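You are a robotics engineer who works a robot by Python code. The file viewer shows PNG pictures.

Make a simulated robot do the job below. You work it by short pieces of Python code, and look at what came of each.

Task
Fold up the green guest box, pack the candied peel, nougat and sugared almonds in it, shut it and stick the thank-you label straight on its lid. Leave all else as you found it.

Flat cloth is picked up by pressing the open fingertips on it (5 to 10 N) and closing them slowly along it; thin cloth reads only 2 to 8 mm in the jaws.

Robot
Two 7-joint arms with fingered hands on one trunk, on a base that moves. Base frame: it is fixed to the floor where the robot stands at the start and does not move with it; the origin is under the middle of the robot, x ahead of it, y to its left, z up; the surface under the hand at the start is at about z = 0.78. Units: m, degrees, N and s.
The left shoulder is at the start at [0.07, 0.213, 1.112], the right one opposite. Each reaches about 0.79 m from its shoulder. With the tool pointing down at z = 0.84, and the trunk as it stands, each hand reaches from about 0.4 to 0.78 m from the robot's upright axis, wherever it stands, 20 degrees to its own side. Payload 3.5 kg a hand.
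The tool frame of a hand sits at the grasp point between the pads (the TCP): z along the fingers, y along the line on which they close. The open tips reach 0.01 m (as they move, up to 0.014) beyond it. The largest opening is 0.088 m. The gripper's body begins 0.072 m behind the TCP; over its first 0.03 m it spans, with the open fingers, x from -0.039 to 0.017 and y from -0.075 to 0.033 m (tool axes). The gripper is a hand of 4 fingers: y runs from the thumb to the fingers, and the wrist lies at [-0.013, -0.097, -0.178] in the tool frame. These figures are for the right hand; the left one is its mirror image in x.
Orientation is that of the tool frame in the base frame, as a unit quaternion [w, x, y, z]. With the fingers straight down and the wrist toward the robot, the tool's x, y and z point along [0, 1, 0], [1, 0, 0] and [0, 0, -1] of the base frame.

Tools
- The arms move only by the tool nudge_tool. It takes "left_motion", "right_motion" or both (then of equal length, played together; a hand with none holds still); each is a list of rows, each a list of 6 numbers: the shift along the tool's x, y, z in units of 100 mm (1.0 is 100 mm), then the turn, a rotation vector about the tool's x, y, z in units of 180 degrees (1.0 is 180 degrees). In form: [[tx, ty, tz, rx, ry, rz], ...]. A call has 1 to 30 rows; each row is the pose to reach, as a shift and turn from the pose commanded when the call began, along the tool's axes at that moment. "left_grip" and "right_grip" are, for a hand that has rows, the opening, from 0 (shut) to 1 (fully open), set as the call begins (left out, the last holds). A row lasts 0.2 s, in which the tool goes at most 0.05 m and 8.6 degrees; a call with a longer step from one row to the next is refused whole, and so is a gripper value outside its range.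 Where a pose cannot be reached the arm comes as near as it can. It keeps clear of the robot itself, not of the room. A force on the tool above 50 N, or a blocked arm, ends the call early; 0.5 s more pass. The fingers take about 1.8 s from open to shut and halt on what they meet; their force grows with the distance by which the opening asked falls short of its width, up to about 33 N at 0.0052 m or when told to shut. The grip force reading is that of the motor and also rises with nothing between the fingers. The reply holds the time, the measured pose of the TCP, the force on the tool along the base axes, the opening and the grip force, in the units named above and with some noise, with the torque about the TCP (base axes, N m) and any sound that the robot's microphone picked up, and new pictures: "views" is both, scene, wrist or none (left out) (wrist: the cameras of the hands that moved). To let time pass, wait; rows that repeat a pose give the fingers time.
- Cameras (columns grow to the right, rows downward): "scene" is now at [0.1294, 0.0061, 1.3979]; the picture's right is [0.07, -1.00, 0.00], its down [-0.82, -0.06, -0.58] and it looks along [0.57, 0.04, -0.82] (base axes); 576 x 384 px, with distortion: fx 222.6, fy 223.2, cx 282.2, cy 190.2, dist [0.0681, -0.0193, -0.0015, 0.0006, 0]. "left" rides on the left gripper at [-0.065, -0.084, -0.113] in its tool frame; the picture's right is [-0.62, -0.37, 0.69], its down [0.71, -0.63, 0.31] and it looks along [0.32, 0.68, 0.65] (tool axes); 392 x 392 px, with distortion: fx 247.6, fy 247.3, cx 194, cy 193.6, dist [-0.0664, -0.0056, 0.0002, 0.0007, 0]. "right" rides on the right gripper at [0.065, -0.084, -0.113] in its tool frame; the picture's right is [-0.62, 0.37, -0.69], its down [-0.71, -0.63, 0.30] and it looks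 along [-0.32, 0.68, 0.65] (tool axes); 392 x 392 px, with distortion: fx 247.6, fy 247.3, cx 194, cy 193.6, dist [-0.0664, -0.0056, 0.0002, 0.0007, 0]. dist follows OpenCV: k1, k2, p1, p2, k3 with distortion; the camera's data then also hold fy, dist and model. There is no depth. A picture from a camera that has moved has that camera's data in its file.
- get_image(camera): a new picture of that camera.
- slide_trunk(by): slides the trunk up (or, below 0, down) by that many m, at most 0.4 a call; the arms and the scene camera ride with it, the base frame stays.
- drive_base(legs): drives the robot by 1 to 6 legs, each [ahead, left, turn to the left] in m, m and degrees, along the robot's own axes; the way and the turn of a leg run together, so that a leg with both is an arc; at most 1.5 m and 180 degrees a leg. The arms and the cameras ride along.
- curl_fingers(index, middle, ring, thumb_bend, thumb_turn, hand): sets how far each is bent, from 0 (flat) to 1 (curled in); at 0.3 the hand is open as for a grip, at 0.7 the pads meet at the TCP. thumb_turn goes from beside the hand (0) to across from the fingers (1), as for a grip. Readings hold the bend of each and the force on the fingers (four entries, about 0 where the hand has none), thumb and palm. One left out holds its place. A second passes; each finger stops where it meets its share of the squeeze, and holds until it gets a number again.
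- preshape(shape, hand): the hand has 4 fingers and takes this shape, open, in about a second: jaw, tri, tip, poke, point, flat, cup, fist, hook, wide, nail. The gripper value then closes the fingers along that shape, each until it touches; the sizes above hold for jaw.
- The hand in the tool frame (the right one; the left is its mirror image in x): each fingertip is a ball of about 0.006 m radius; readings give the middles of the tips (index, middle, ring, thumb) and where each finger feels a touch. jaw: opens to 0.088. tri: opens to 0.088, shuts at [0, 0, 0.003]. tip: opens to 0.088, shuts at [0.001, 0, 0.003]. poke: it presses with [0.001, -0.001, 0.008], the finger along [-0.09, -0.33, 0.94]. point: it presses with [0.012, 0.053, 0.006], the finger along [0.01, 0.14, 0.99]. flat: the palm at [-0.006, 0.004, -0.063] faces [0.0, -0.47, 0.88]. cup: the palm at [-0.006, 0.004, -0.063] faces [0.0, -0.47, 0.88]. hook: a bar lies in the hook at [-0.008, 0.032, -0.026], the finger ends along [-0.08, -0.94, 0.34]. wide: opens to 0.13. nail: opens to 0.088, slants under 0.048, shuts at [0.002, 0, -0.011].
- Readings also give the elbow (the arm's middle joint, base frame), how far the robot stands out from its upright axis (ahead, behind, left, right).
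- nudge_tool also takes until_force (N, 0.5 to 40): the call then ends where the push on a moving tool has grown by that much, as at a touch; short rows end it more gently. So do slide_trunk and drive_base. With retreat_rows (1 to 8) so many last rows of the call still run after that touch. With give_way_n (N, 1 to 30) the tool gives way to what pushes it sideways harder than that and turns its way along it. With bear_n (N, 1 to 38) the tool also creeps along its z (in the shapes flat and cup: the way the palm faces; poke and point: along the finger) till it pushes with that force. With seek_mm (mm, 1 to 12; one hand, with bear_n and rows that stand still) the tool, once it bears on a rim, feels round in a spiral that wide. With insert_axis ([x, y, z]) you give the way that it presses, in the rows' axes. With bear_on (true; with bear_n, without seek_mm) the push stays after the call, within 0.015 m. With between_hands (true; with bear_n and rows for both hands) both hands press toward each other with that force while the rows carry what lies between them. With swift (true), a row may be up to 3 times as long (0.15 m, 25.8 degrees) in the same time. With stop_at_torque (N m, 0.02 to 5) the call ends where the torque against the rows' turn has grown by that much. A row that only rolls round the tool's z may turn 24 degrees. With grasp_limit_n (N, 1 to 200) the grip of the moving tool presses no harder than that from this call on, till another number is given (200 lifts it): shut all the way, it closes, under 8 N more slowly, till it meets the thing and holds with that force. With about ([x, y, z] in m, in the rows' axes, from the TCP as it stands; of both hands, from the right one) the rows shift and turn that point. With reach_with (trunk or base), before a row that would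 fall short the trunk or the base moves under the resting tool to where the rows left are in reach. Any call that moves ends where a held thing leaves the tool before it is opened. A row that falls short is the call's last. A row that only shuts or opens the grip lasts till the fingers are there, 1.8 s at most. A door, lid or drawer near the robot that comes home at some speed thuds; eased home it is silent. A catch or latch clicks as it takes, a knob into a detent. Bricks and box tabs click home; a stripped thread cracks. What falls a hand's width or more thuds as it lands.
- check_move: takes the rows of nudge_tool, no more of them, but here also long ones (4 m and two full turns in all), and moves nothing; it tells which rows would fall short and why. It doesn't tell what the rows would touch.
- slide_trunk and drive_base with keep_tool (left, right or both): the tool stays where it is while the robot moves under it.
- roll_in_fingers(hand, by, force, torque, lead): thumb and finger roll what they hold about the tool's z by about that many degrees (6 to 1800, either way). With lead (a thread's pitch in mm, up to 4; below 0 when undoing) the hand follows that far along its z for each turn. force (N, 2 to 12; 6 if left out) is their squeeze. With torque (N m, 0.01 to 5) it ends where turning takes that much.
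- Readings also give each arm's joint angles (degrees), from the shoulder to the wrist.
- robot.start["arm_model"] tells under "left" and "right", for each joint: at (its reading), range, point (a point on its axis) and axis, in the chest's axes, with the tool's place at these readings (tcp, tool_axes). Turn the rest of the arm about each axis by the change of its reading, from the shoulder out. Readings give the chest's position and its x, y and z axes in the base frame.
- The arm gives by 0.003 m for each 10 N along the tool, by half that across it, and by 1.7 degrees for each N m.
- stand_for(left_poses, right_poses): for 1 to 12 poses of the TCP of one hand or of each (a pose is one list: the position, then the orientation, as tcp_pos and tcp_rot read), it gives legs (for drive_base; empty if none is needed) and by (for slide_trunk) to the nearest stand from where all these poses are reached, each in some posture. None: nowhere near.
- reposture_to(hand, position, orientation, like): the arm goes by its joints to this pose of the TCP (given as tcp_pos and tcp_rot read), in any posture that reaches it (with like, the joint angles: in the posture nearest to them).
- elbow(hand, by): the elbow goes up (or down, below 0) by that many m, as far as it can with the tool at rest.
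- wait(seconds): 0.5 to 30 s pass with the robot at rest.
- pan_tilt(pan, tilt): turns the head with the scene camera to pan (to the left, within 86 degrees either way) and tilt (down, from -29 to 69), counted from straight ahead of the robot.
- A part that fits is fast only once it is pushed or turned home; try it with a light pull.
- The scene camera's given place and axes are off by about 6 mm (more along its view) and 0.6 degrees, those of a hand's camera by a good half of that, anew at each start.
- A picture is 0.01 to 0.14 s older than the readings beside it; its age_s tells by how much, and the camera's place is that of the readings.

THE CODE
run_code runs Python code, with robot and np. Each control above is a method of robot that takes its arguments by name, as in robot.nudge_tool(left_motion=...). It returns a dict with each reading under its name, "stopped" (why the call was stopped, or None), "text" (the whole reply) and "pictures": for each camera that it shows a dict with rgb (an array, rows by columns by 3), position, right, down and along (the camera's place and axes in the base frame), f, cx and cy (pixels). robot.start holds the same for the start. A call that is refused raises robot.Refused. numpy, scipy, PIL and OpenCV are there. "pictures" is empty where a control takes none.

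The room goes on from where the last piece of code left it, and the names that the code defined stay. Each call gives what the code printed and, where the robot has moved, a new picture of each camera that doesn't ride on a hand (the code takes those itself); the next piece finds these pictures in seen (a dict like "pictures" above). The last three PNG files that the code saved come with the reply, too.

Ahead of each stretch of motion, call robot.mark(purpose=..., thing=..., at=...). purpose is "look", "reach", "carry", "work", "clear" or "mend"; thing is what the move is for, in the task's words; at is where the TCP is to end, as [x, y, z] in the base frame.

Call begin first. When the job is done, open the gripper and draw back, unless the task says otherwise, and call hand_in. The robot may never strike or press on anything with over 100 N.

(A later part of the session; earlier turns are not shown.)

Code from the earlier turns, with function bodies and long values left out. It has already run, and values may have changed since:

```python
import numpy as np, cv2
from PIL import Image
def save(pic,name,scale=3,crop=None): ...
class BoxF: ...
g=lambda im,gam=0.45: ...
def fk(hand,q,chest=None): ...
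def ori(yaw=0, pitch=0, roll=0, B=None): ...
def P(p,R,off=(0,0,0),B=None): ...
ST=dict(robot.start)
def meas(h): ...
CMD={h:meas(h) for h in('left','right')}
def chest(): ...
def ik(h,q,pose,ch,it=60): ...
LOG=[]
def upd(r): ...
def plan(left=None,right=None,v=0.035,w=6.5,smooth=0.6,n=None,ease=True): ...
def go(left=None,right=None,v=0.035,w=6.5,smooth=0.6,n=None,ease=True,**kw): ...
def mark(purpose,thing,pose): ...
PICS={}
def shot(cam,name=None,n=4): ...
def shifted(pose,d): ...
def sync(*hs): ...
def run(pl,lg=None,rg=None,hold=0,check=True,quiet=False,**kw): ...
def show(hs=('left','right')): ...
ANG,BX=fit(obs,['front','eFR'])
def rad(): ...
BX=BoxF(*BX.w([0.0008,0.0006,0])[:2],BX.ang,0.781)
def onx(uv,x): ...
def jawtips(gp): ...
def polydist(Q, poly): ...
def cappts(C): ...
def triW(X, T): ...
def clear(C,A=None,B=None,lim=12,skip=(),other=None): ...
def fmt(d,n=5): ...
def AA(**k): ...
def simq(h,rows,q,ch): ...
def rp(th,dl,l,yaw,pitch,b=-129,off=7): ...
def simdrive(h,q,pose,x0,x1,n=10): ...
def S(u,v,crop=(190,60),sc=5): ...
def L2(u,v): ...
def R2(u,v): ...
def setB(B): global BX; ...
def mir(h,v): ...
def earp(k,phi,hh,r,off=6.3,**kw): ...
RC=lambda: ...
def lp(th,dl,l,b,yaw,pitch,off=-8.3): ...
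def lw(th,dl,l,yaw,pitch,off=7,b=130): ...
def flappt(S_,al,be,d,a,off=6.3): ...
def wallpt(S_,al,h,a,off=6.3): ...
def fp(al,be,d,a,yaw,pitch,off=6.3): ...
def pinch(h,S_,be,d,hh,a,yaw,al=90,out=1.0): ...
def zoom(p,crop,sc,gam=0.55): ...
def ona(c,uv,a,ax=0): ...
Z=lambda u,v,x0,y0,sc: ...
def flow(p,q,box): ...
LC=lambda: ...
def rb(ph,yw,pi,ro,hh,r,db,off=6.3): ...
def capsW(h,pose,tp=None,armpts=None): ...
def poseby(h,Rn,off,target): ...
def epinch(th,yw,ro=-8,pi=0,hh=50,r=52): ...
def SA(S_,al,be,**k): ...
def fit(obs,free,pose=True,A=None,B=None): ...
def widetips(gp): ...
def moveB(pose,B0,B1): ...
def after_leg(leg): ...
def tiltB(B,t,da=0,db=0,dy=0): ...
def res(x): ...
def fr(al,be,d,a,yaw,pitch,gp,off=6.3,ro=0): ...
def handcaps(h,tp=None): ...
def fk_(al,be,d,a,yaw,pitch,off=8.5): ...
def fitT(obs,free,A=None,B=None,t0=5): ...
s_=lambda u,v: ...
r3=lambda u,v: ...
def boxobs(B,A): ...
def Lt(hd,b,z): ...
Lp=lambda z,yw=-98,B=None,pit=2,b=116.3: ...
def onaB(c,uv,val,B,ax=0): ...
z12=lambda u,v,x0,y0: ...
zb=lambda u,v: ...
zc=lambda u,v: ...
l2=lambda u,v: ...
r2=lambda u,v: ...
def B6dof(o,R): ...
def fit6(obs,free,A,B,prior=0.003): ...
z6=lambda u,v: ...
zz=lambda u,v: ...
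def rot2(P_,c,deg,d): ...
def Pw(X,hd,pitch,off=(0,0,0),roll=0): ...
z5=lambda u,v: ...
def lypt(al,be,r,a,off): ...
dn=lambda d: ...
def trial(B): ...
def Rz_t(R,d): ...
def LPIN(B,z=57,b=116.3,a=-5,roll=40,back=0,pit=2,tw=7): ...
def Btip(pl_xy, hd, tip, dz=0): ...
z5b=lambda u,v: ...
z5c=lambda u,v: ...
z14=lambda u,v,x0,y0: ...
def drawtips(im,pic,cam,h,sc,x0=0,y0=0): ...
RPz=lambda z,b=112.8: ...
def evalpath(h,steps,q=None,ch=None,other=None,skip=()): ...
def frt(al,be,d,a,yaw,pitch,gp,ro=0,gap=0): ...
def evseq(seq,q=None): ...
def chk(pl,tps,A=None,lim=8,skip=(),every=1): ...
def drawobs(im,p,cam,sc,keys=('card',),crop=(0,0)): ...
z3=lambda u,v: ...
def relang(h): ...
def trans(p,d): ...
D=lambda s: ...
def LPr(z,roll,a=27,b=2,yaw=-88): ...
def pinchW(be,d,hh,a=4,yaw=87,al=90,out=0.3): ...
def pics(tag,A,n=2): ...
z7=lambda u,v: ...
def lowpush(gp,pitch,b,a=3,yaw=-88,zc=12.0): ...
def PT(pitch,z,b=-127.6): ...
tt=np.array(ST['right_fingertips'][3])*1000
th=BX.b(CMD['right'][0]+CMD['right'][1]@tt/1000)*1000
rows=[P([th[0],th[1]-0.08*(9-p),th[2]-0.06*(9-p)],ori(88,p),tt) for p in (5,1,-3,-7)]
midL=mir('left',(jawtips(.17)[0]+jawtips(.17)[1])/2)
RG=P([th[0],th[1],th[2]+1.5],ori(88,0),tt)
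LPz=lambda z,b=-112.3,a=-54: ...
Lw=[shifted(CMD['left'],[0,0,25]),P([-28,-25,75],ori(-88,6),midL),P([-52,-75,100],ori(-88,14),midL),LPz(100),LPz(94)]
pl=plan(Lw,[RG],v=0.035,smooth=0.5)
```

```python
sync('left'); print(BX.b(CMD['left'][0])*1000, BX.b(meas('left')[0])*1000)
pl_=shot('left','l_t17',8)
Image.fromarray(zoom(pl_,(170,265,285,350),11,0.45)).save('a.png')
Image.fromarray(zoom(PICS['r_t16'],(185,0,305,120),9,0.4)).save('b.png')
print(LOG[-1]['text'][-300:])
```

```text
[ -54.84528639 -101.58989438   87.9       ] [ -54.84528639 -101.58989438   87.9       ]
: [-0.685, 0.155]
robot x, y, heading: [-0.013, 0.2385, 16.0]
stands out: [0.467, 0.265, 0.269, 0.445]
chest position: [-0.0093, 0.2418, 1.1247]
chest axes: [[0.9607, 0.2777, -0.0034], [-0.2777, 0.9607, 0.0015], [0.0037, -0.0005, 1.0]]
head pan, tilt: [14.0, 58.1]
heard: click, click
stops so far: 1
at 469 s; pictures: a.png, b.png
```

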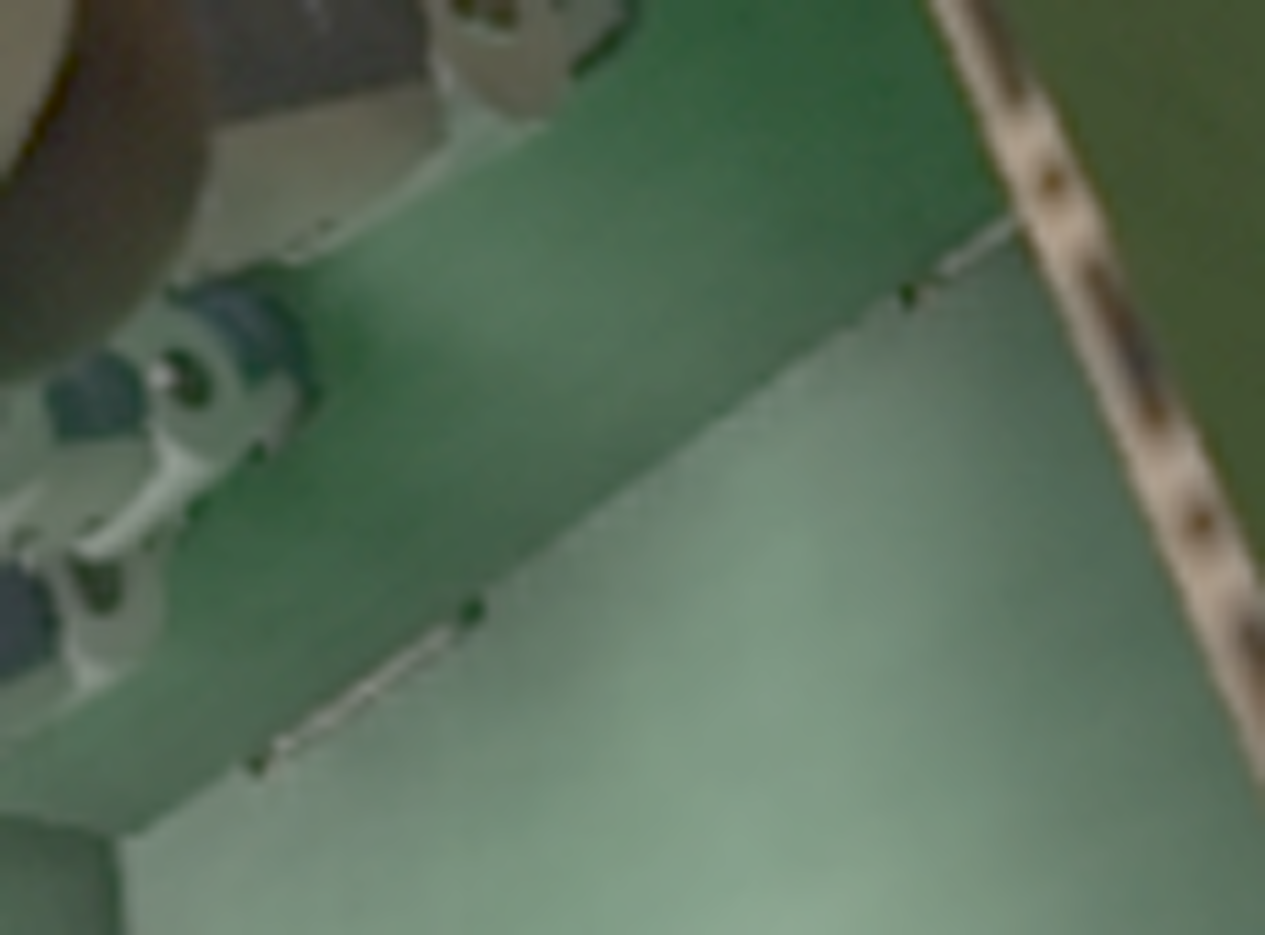

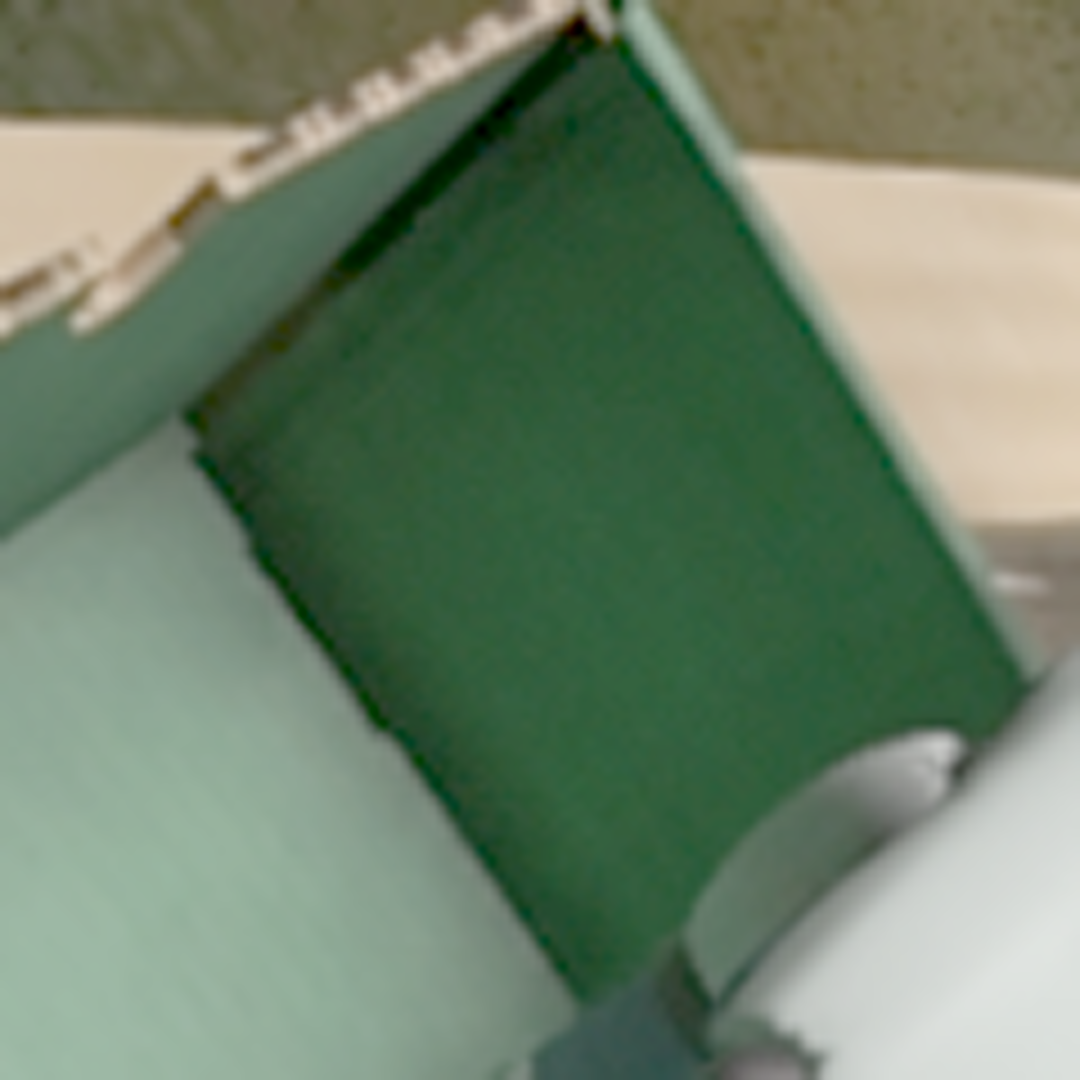

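```python
ANG.update(sideR=90,s1R=88,s2R=92,front=88.5)
FLT=np.array([[9,89,-17],[-9,91,-16],[-27,85,-19],[35,10,-35.]])
cp=np.array([3,72,-21.])
def LF(z,yaw=-62,pitch=21,a=5,b=113): return P([a,b,z],ori(yaw,pitch),cp)
Lw=[shifted(CMD['left'],[-3,12,14]),P([-50,-30,135],ori(-80,17),midL),P([-35,110,140],ori(-68,19),midL),LF(125)]
pl=plan(Lw,None,v=0.045)
chk(pl,{'left':jawtips(.17),'right':None},ANG,lim=12)
for z in (125,82):
    p=LF(z); q,e=ik('left',ST['left_joint angles'],p,chest(),200); pts=fk('left',q,chest())[2]
    print(q.round(),e,fmt(clear(capsW('left',p,FLT,pts),ANG,None,25),8))
```

```text
0  l e0.000 mg22 | l: other palm/ring1:10
1  l e0.000 mg30 | l: 
2  l e0.000 mg25 | l: 
3  l e0.000 mg18 | l: 
4  l e0.000 mg12 | l: 
5  l e0.000 mg9 | l: 
6  l e0.000 mg10 | l: 
7  l e0.000 mg11 | l: 
[ 97.  50.  52. 132.  -0.  21. -98.] 0.0001741968789013697 
[  90.   47.   49.  127.   -8.   20. -106.] 5.888668509160124e-06 s1L/ring3:-3 s2L/ring3:-1 sideL/ring3:2 eBL/ring3:5 s2L/mid3:7 s1L/mid3:8 s1L/ring2:8 sideL/ring2:10
at 469 s; pictures: none, as the robot has not moved
```

```python
cp=np.array([5,64,-26.])
for yaw in (-72,-80,-86):
    p=LF(82,yaw,21,-8); q,e=ik('left',ST['left_joint angles'],p,chest(),200); pts=fk('left',q,chest())[2]
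    print(yaw,q.round(),round(e,4),(BX.b(pts[3:6])*1000).round().tolist(),fmt(clear(capsW('left',p,FLT,pts),ANG,None,30,('s2L','sideL','eBL','eFL')),12))
```

```text
-72 [  92.   45.   48.  123.   -5.    8. -107.] 0.0 [[-122.0, 545.0, 335.0], [-74.0, 372.0, 202.0], [-64.0, 310.0, 166.0]] s1L/ring3:7 s1L/ring2:9 s1L/idx1:14 s1L/mid1:15 s1L/mid2:18 s1L/ring1:18 s1L/mid3:18 s1L/idx2:20 s1L/idx3:22 s1L/th3:26 s1L/palm:28
-80 [  94.   44.   48.  117.   -3.   -3. -109.] 0.0001 [[-117.0, 539.0, 342.0], [-51.0, 375.0, 206.0], [-36.0, 316.0, 166.0]] s1L/ring3:11 s1L/ring2:12 s1L/idx1:14 s1L/mid1:15 s1L/ring1:17 s1L/mid2:18 s1L/idx2:19 s1L/mid3:20 s1L/idx3:21
-86 [  95.   42.   48.  112.   -2.  -12. -110.] 0.0 [[-111.0, 531.0, 346.0], [-33.0, 374.0, 208.0], [-15.0, 318.0, 166.0]] s1L/ring3:13 s1L/ring2:13 s1L/mid1:15 s1L/idx1:15 s1L/ring1:16 s1L/idx2:18 s1L/mid2:19 s1L/idx3:20 s1L/mid3:20
at 469 s; pictures: none, as the robot has not moved
```

```python
Lw=[shifted(CMD['left'],[-3,12,14]),P([-48,-30,135],ori(-85,17),midL),P([-25,110,138],ori(-81,20),midL),LF(122,-80,21,-8)]
mark('reach','left top strip of the guest box',Lw[-1])
r=go(left=Lw,v=0.045,quiet=True)
r=robot.preshape(shape='flat',hand='left'); upd(r); show(['left']); print(ST['left_fingertips'],ST['left_bend'])
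pics('t18',ANG,4)
```

```text
t 472.6 stopped: None
  !! ['stops so far: 1']
  left tcp [-22.7 169.8  74.8] err [-1.  8.  0.] F [-1.4 18.9  2.6] mF None w 0.0806 ff [0.1, 19.1, 0.0, 0.1, 0.0, 0.1] q [  98.   50.   54.  123.    6.   -4. -105.] elb [0.14 0.72 1.13]
     tips [[-19.7, 104.2, 117.4], [-1.4, 112.5, 94.4], [15.6, 109.5, 115.9], [-56.6, 135.6, 126.1]] touch [None, [-4.5, 106.3, 91.0], None, None]
[[-0.0087, 0.0761, -0.0162], [0.0107, 0.0632, 0.0036], [0.0269, 0.0766, -0.0143], [-0.0393, 0.0443, -0.038]] [0.06, 0.2, 0.05, 0.34, 0.17]
at 473 s; pictures: scene, a.png, b.png, c.png
```

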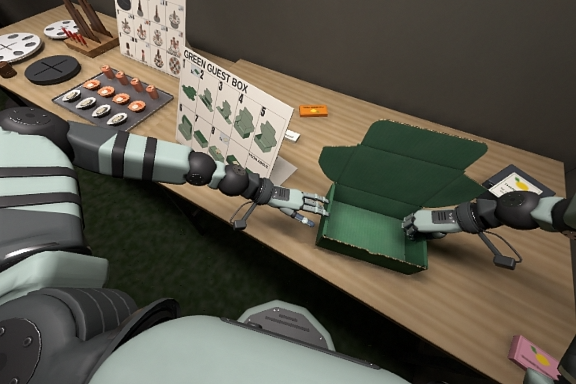

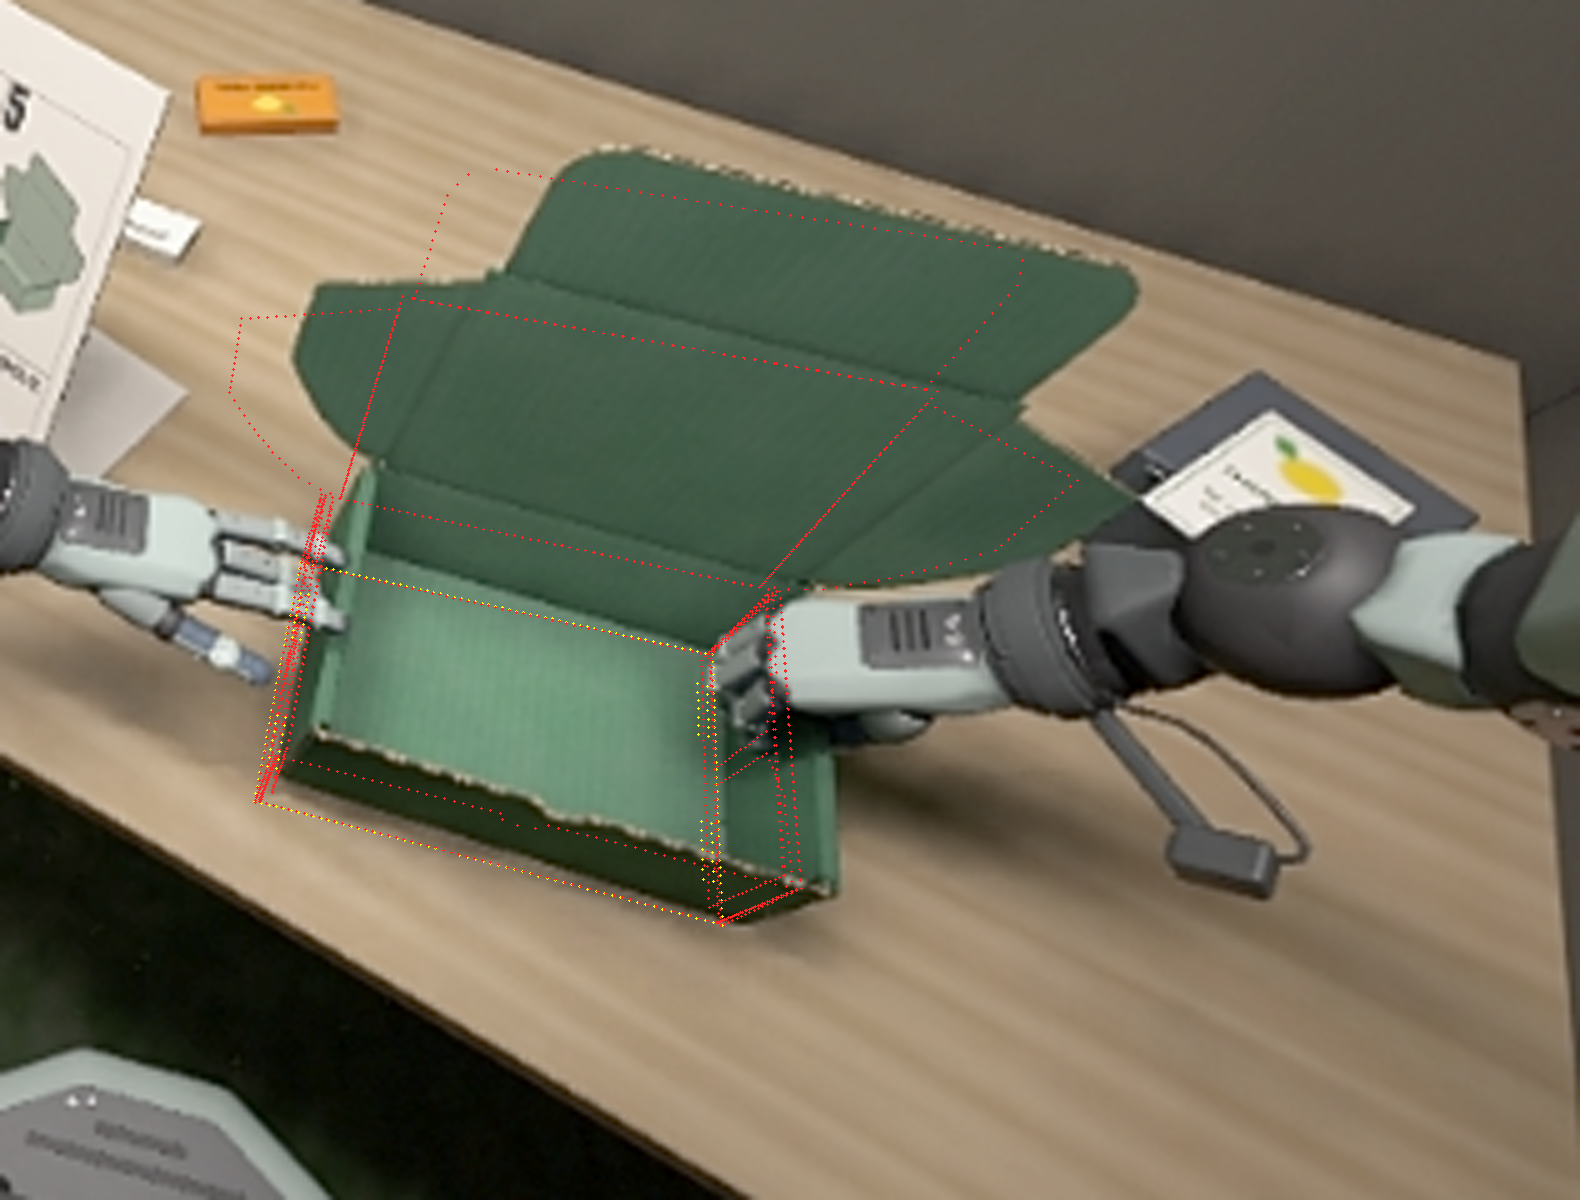

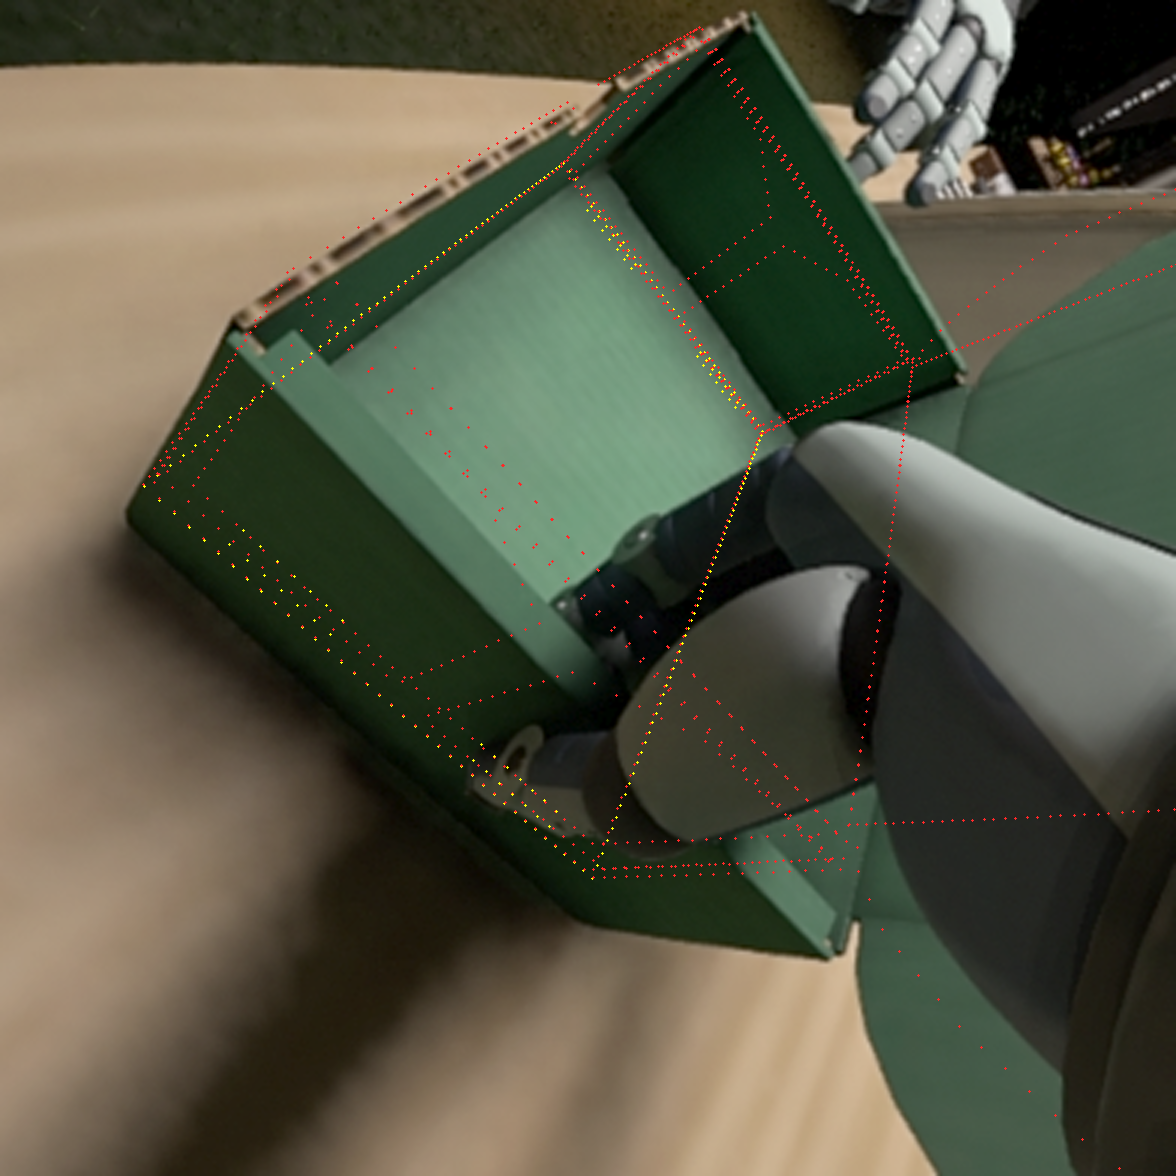

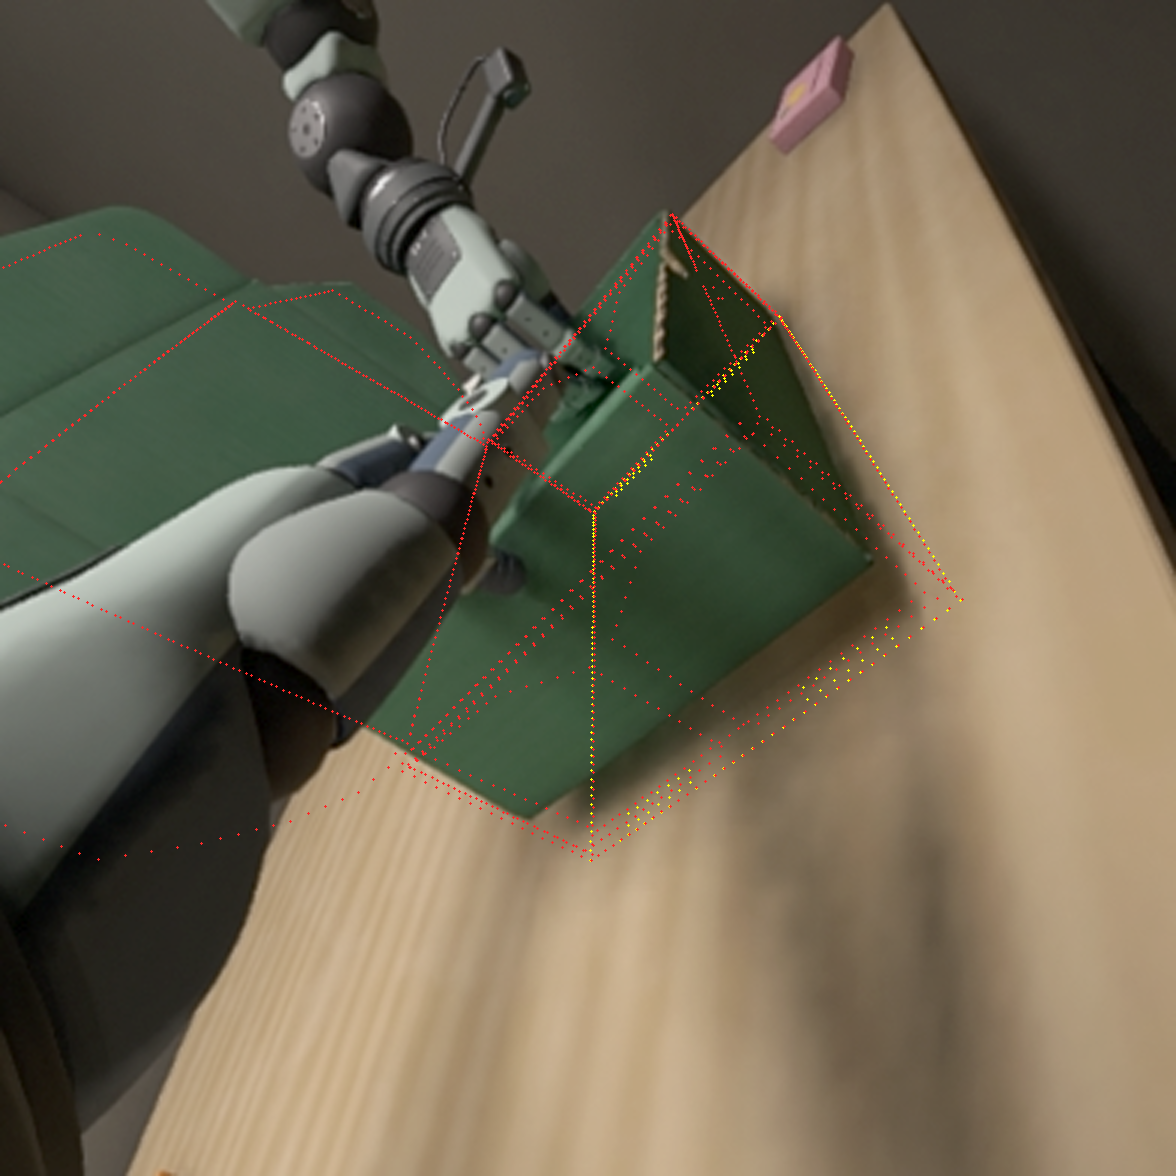

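```python
c0=CMD['left']
rows=[shifted(c0,[0,d,0]) for d in (4,9,14,19,24,27)]
mark('mend','green guest box',rows[-1])
r=run({'left':rows},hold=2); show(['right']); print(ST['left_fingertips'],ST['left_bend'])
pics('t19',ANG,4)
```

```text
t 473.5 stopped: stopped in row 3 (right hand): the held thing left the tool; the commanded pose is now the measured one
  !! ['stops so far: 1', 'stopped in row 3 (right hand): the held thing left the tool; the commanded pose is now the measured one']
  left tcp [-21.8 172.4  75.3] err [0. 0. 0.] F [-0.2  0.3 -0.1] mF None w 0.0 ff [0.0, 0.0, 0.0, 0.1, 0.0, 0.0] q [  98.   51.   54.  123.    4.   -4. -106.] elb [0.13 0.73 1.13]
     tips [[-17.7, 104.7, 125.5], [-0.3, 96.1, 145.0], [18.3, 110.7, 125.3], [-49.4, 137.2, 130.9]] touch None
t 473.5 stopped: stopped in row 3 (right hand): the held thing left the tool; the commanded pose is now the measured one
  !! ['stops so far: 1', 'stopped in row 3 (right hand): the held thing left the tool; the commanded pose is now the measured one']
  right tcp [   6.  -125.9   52.3] err [ 0.9 -9.   0.8] F [-0.5  0.2 -0.1] mF None w 0.0088 ff [7.1, 1.9, 1.6, 0.0, 10.6, 0.0] q [126.  16. -26. 105. -51. -28. -94.] elb [0.37 0.03 1.26]
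     tips [[0.4, -119.3, 50.8], [15.3, -117.9, 50.5], [29.7, -118.1, 51.6], [5.8, -136.6, 50.5]] touch [[0.7, -121.8, 50.7], [14.6, -123.0, 49.2], [29.2, -122.5, 50.5], [6.2, -131.9, 51.7]]
[[-0.0093, 0.0813, -0.0206], [0.0061, 0.0997, -0.0341], [0.0272, 0.0823, -0.02], [-0.034, 0.0482, -0.0402]] [0.0, 0.0, 0.0, 0.32, 0.0]
at 474 s; pictures: scene, a.png, b.png, c.png
```

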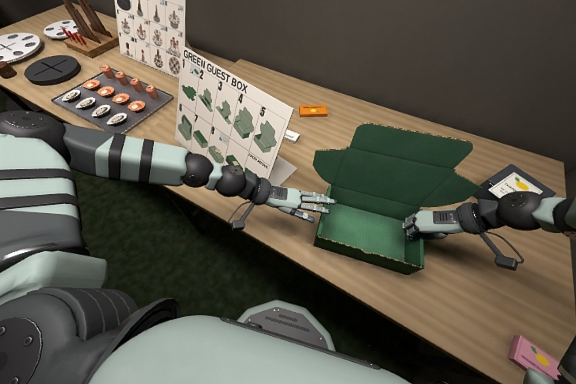

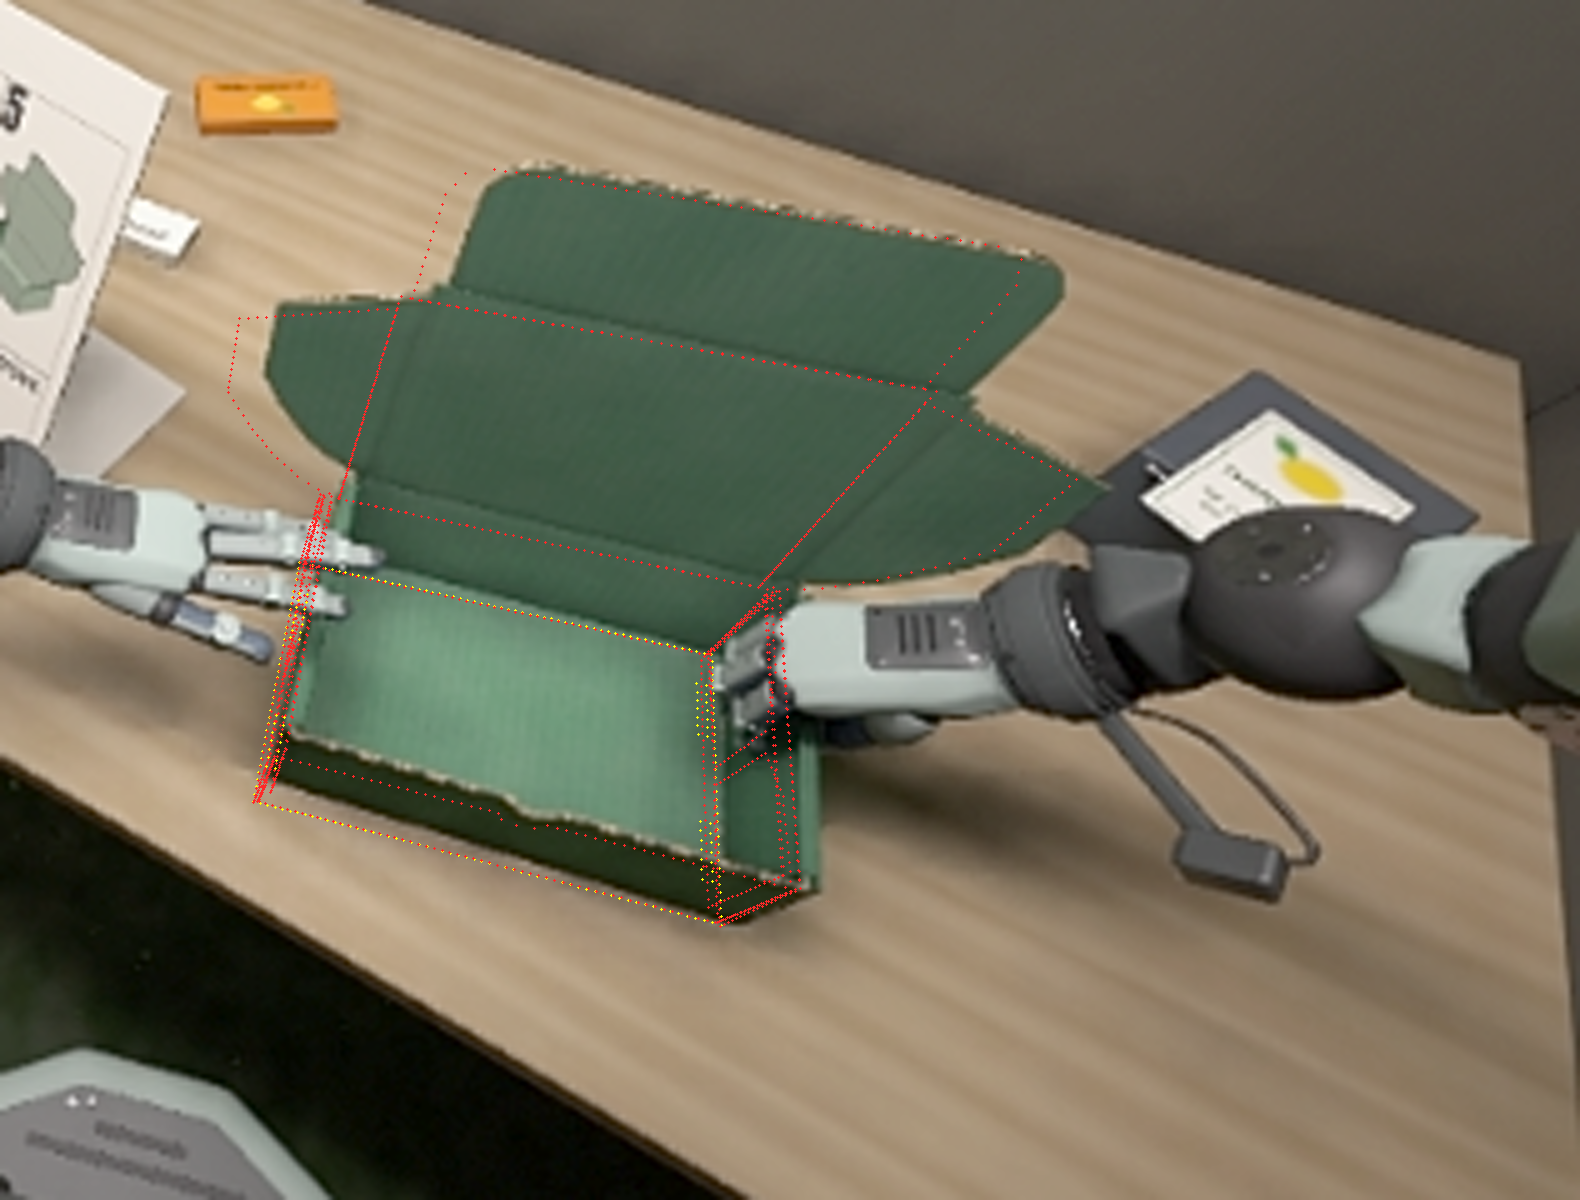

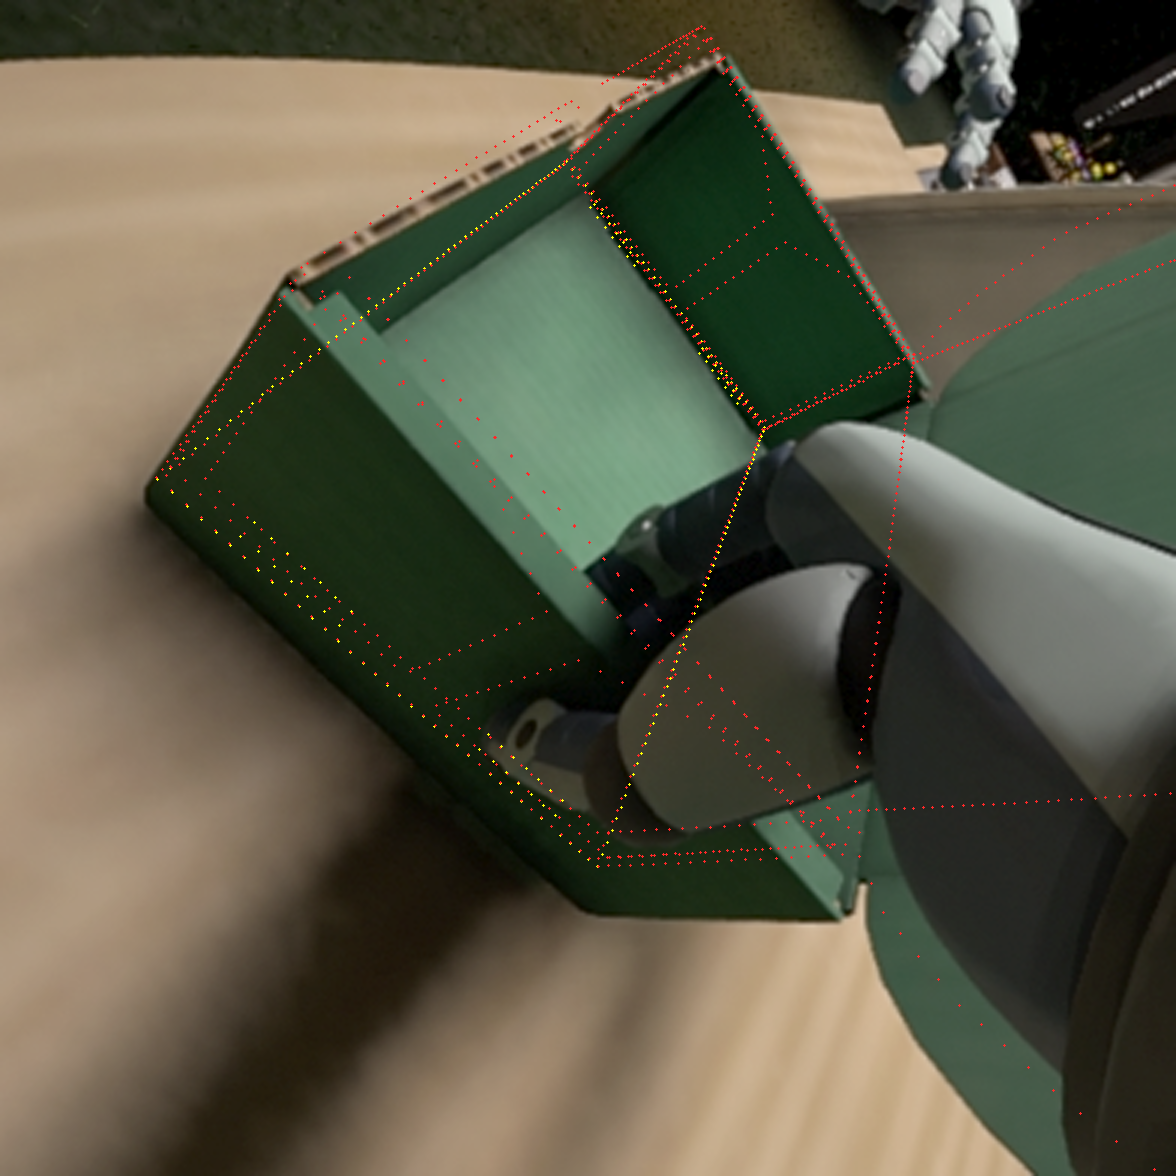

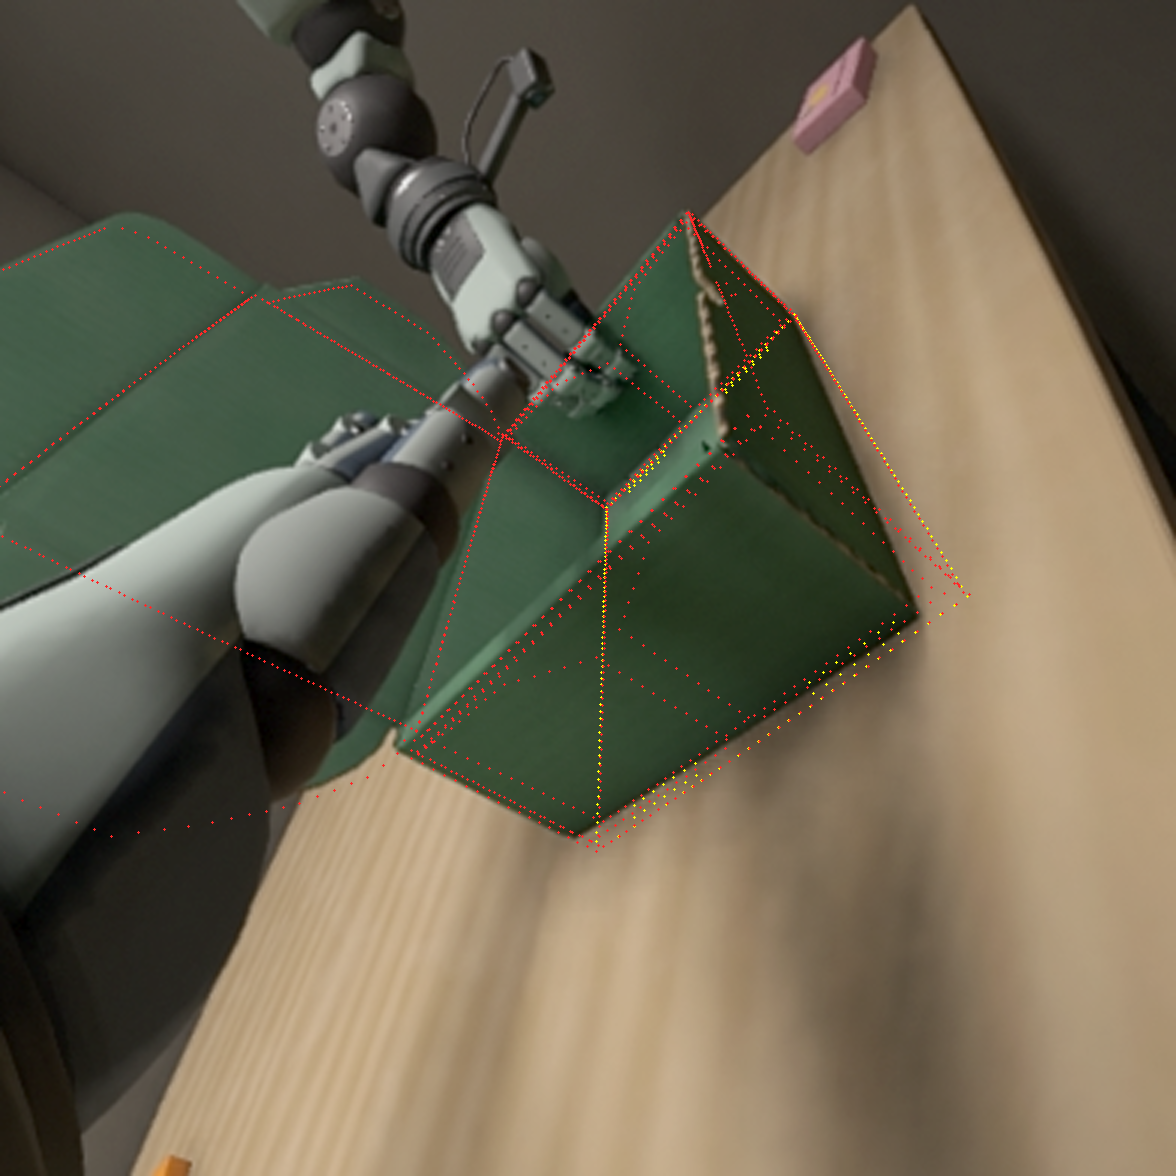

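```python
sync('right')
ps=PICS['s_t19']; pr=PICS['r_t19']; pl_=PICS['l_t19']
obs=[(ps,'scene','base',(-77,120,0),z5c(274,778)),(ps,'scene','front',(-155,117.5,0),z5c(288,731)),(ps,'scene','base',(-77,-120,0),z5c(740,927)),(ps,'scene','sideR',(-77.5,-198,0),z5c(823,890)),
(ps,'scene','wingR',(274,-179),z5c(1111,489)),(ps,'scene','lid',(305,109),z5c(434,284)),(ps,'scene','lid',(305,-109),z5c(975,396)),(ps,'scene','wingL',(274,179),z5c(277,303)),
(pr,'right','base',(-77.5,-121,0),r3(144,497)),(pr,'right','base',(77.5,-121,0),r3(592,912)),(pr,'right','sideR',(77.5,-198,0),r3(843,921)),(pr,'right','sideR',(-77.5,-198,0),r3(280,294)),(pr,'right','sideL',(-77.5,198,0),r3(727,57)),
(pl_,'left','base',(-77.5,121,0),r3(919,617)),(pl_,'left','base',(77.5,121,0),r3(577,838)),(pl_,'left','sideL',(77.5,198,0),r3(395,748)),(pl_,'left','sideL',(-77.5,198,0),r3(722,448)),(pl_,'left','sideR',(-77.5,-198,0),r3(686,212)),(pl_,'left','lid',(305,-109),r3(257,284)),(pl_,'left','wingR',(274,-179),r3(354,277))]
Af,Bf=fit(obs,['lid','wingR','wingL','front'],True,ANG,BX); print(Bf.o,Bf.ang)
setB(BoxF(Bf.o[0],Bf.o[1],Bf.ang)); ANG.update(Af)
cp=np.array([9,66,-30.])
T=np.array(ST['left_fingertips'])*1000
for z in (110,89):
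    p=LF(z,-86,20,4,113); print(z,(BX.b(p[0]+(p[1]@T.T).T/1000)*1000).round(1).tolist())
print(BX.b(CMD['left'][0]+CMD['left'][1]@cp/1000)*1000)
q,e=ik('left',ST['left_joint angles'],p,chest(),200); pts=fk('left',q,chest())[2]
print(q.round(),fmt(clear(capsW('left',p,T*[-1,1,1],pts),ANG,None,30,('s2L','sideL','eBL','eFL')),12))
```

```text
fit {'lid': -4.2, 'wingR': 1.1, 'wingL': 0.3, 'front': 90.6} dpose [ 7.4 -8.8 -2.9] res [1.6 0.2 2.2 1.5 0.3 0.2 0.7 1.1 1.6 4.1 2.8 2.1 1.3 2.2 1.1 1.3 1.  0.9
 2.4 1.2]
[0.42917828 0.21466871 0.78      ] 12.629741074918934
110 [[-13.0, 94.2, 106.4], [3.2, 82.6, 125.4], [23.5, 95.6, 106.2], [-40.3, 130.2, 113.5]]
89 [[-13.0, 94.2, 85.4], [3.2, 82.6, 104.4], [23.5, 95.6, 85.2], [-40.3, 130.2, 92.5]]
[-17.32030303 133.74210022 128.28888744]
[  94.   39.   54.  106.    4.  -18. -109.] s1L/th3:9 s1L/ring3:11 s1L/idx3:12 s1L/ring2:13 s1L/idx2:14 s1L/th2:15 s1L/idx1:19 s1L/ring1:20 s1L/mid1:25 card/ring_:27 card/wrist:33 card/fore1:37
at 474 s; pictures: none, as the robot has not moved
```

```python
tg=LF(95,-86,20,4,113)
mark('work','left top strip of the guest box',LF(88,-86,20,4,113))
r=go(left=[LF(108,-85,20,0,115),tg],v=0.018,quiet=True)
r=run({'left':[tg]*7},bear_n=20); show(['right']); print(ST['left_fingertips'],ST['left_bend'])
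pics('t20',ANG,4)
Image.fromarray(zoom(PICS['r_t20'],(185,0,335,160),7,0.45)).save('a.png')
```

```text
t 476.8 stopped: None
  !! ['stops so far: 1']
  left tcp [ -8.1 163.3  25.6] err [0.1 0.2 4.9] F [ 0.9 -4.2 18.5] mF [-0.08 -1.31  8.97] w 0.0 ff [7.7, 4.6, 6.1, 0.0, 0.1, 0.0] q [  92.   39.   53.  105.    1.  -18. -112.] elb [0.18 0.69 1.11]
     tips [[-14.2, 94.3, 78.2], [5.3, 86.8, 76.6], [22.7, 95.7, 78.1], [-40.8, 131.6, 80.6]] touch [[-15.8, 113.5, 81.8], [3.7, 113.5, 82.1], [21.5, 113.0, 81.2], None]
t 476.8 stopped: None
  !! ['stops so far: 1']
  right tcp [   5.  -115.1   53. ] err [0.5 1.9 0.7] F [1.7 2.3 1.6] mF [1.07 1.48 1.35] w 0.008 ff [10.0, 1.5, 2.3, 0.0, 11.7, 0.0] q [126.  16. -26. 104. -51. -27. -94.] elb [0.37 0.03 1.26]
     tips [[-2.1, -110.5, 51.1], [13.7, -108.1, 51.8], [28.1, -108.5, 53.0], [6.2, -126.4, 51.7]] touch [[-1.8, -113.2, 50.9], [13.9, -112.9, 50.7], [28.1, -113.2, 51.7], [6.7, -123.1, 51.4]]
[[-0.0098, 0.0833, -0.0232], [0.0092, 0.0907, -0.0183], [0.0271, 0.0839, -0.0224], [-0.034, 0.0482, -0.0402]] [0.0, 0.0, 0.0, 0.7, 0.0]
at 477 s; pictures: scene, b.png, c.png, a.png
```

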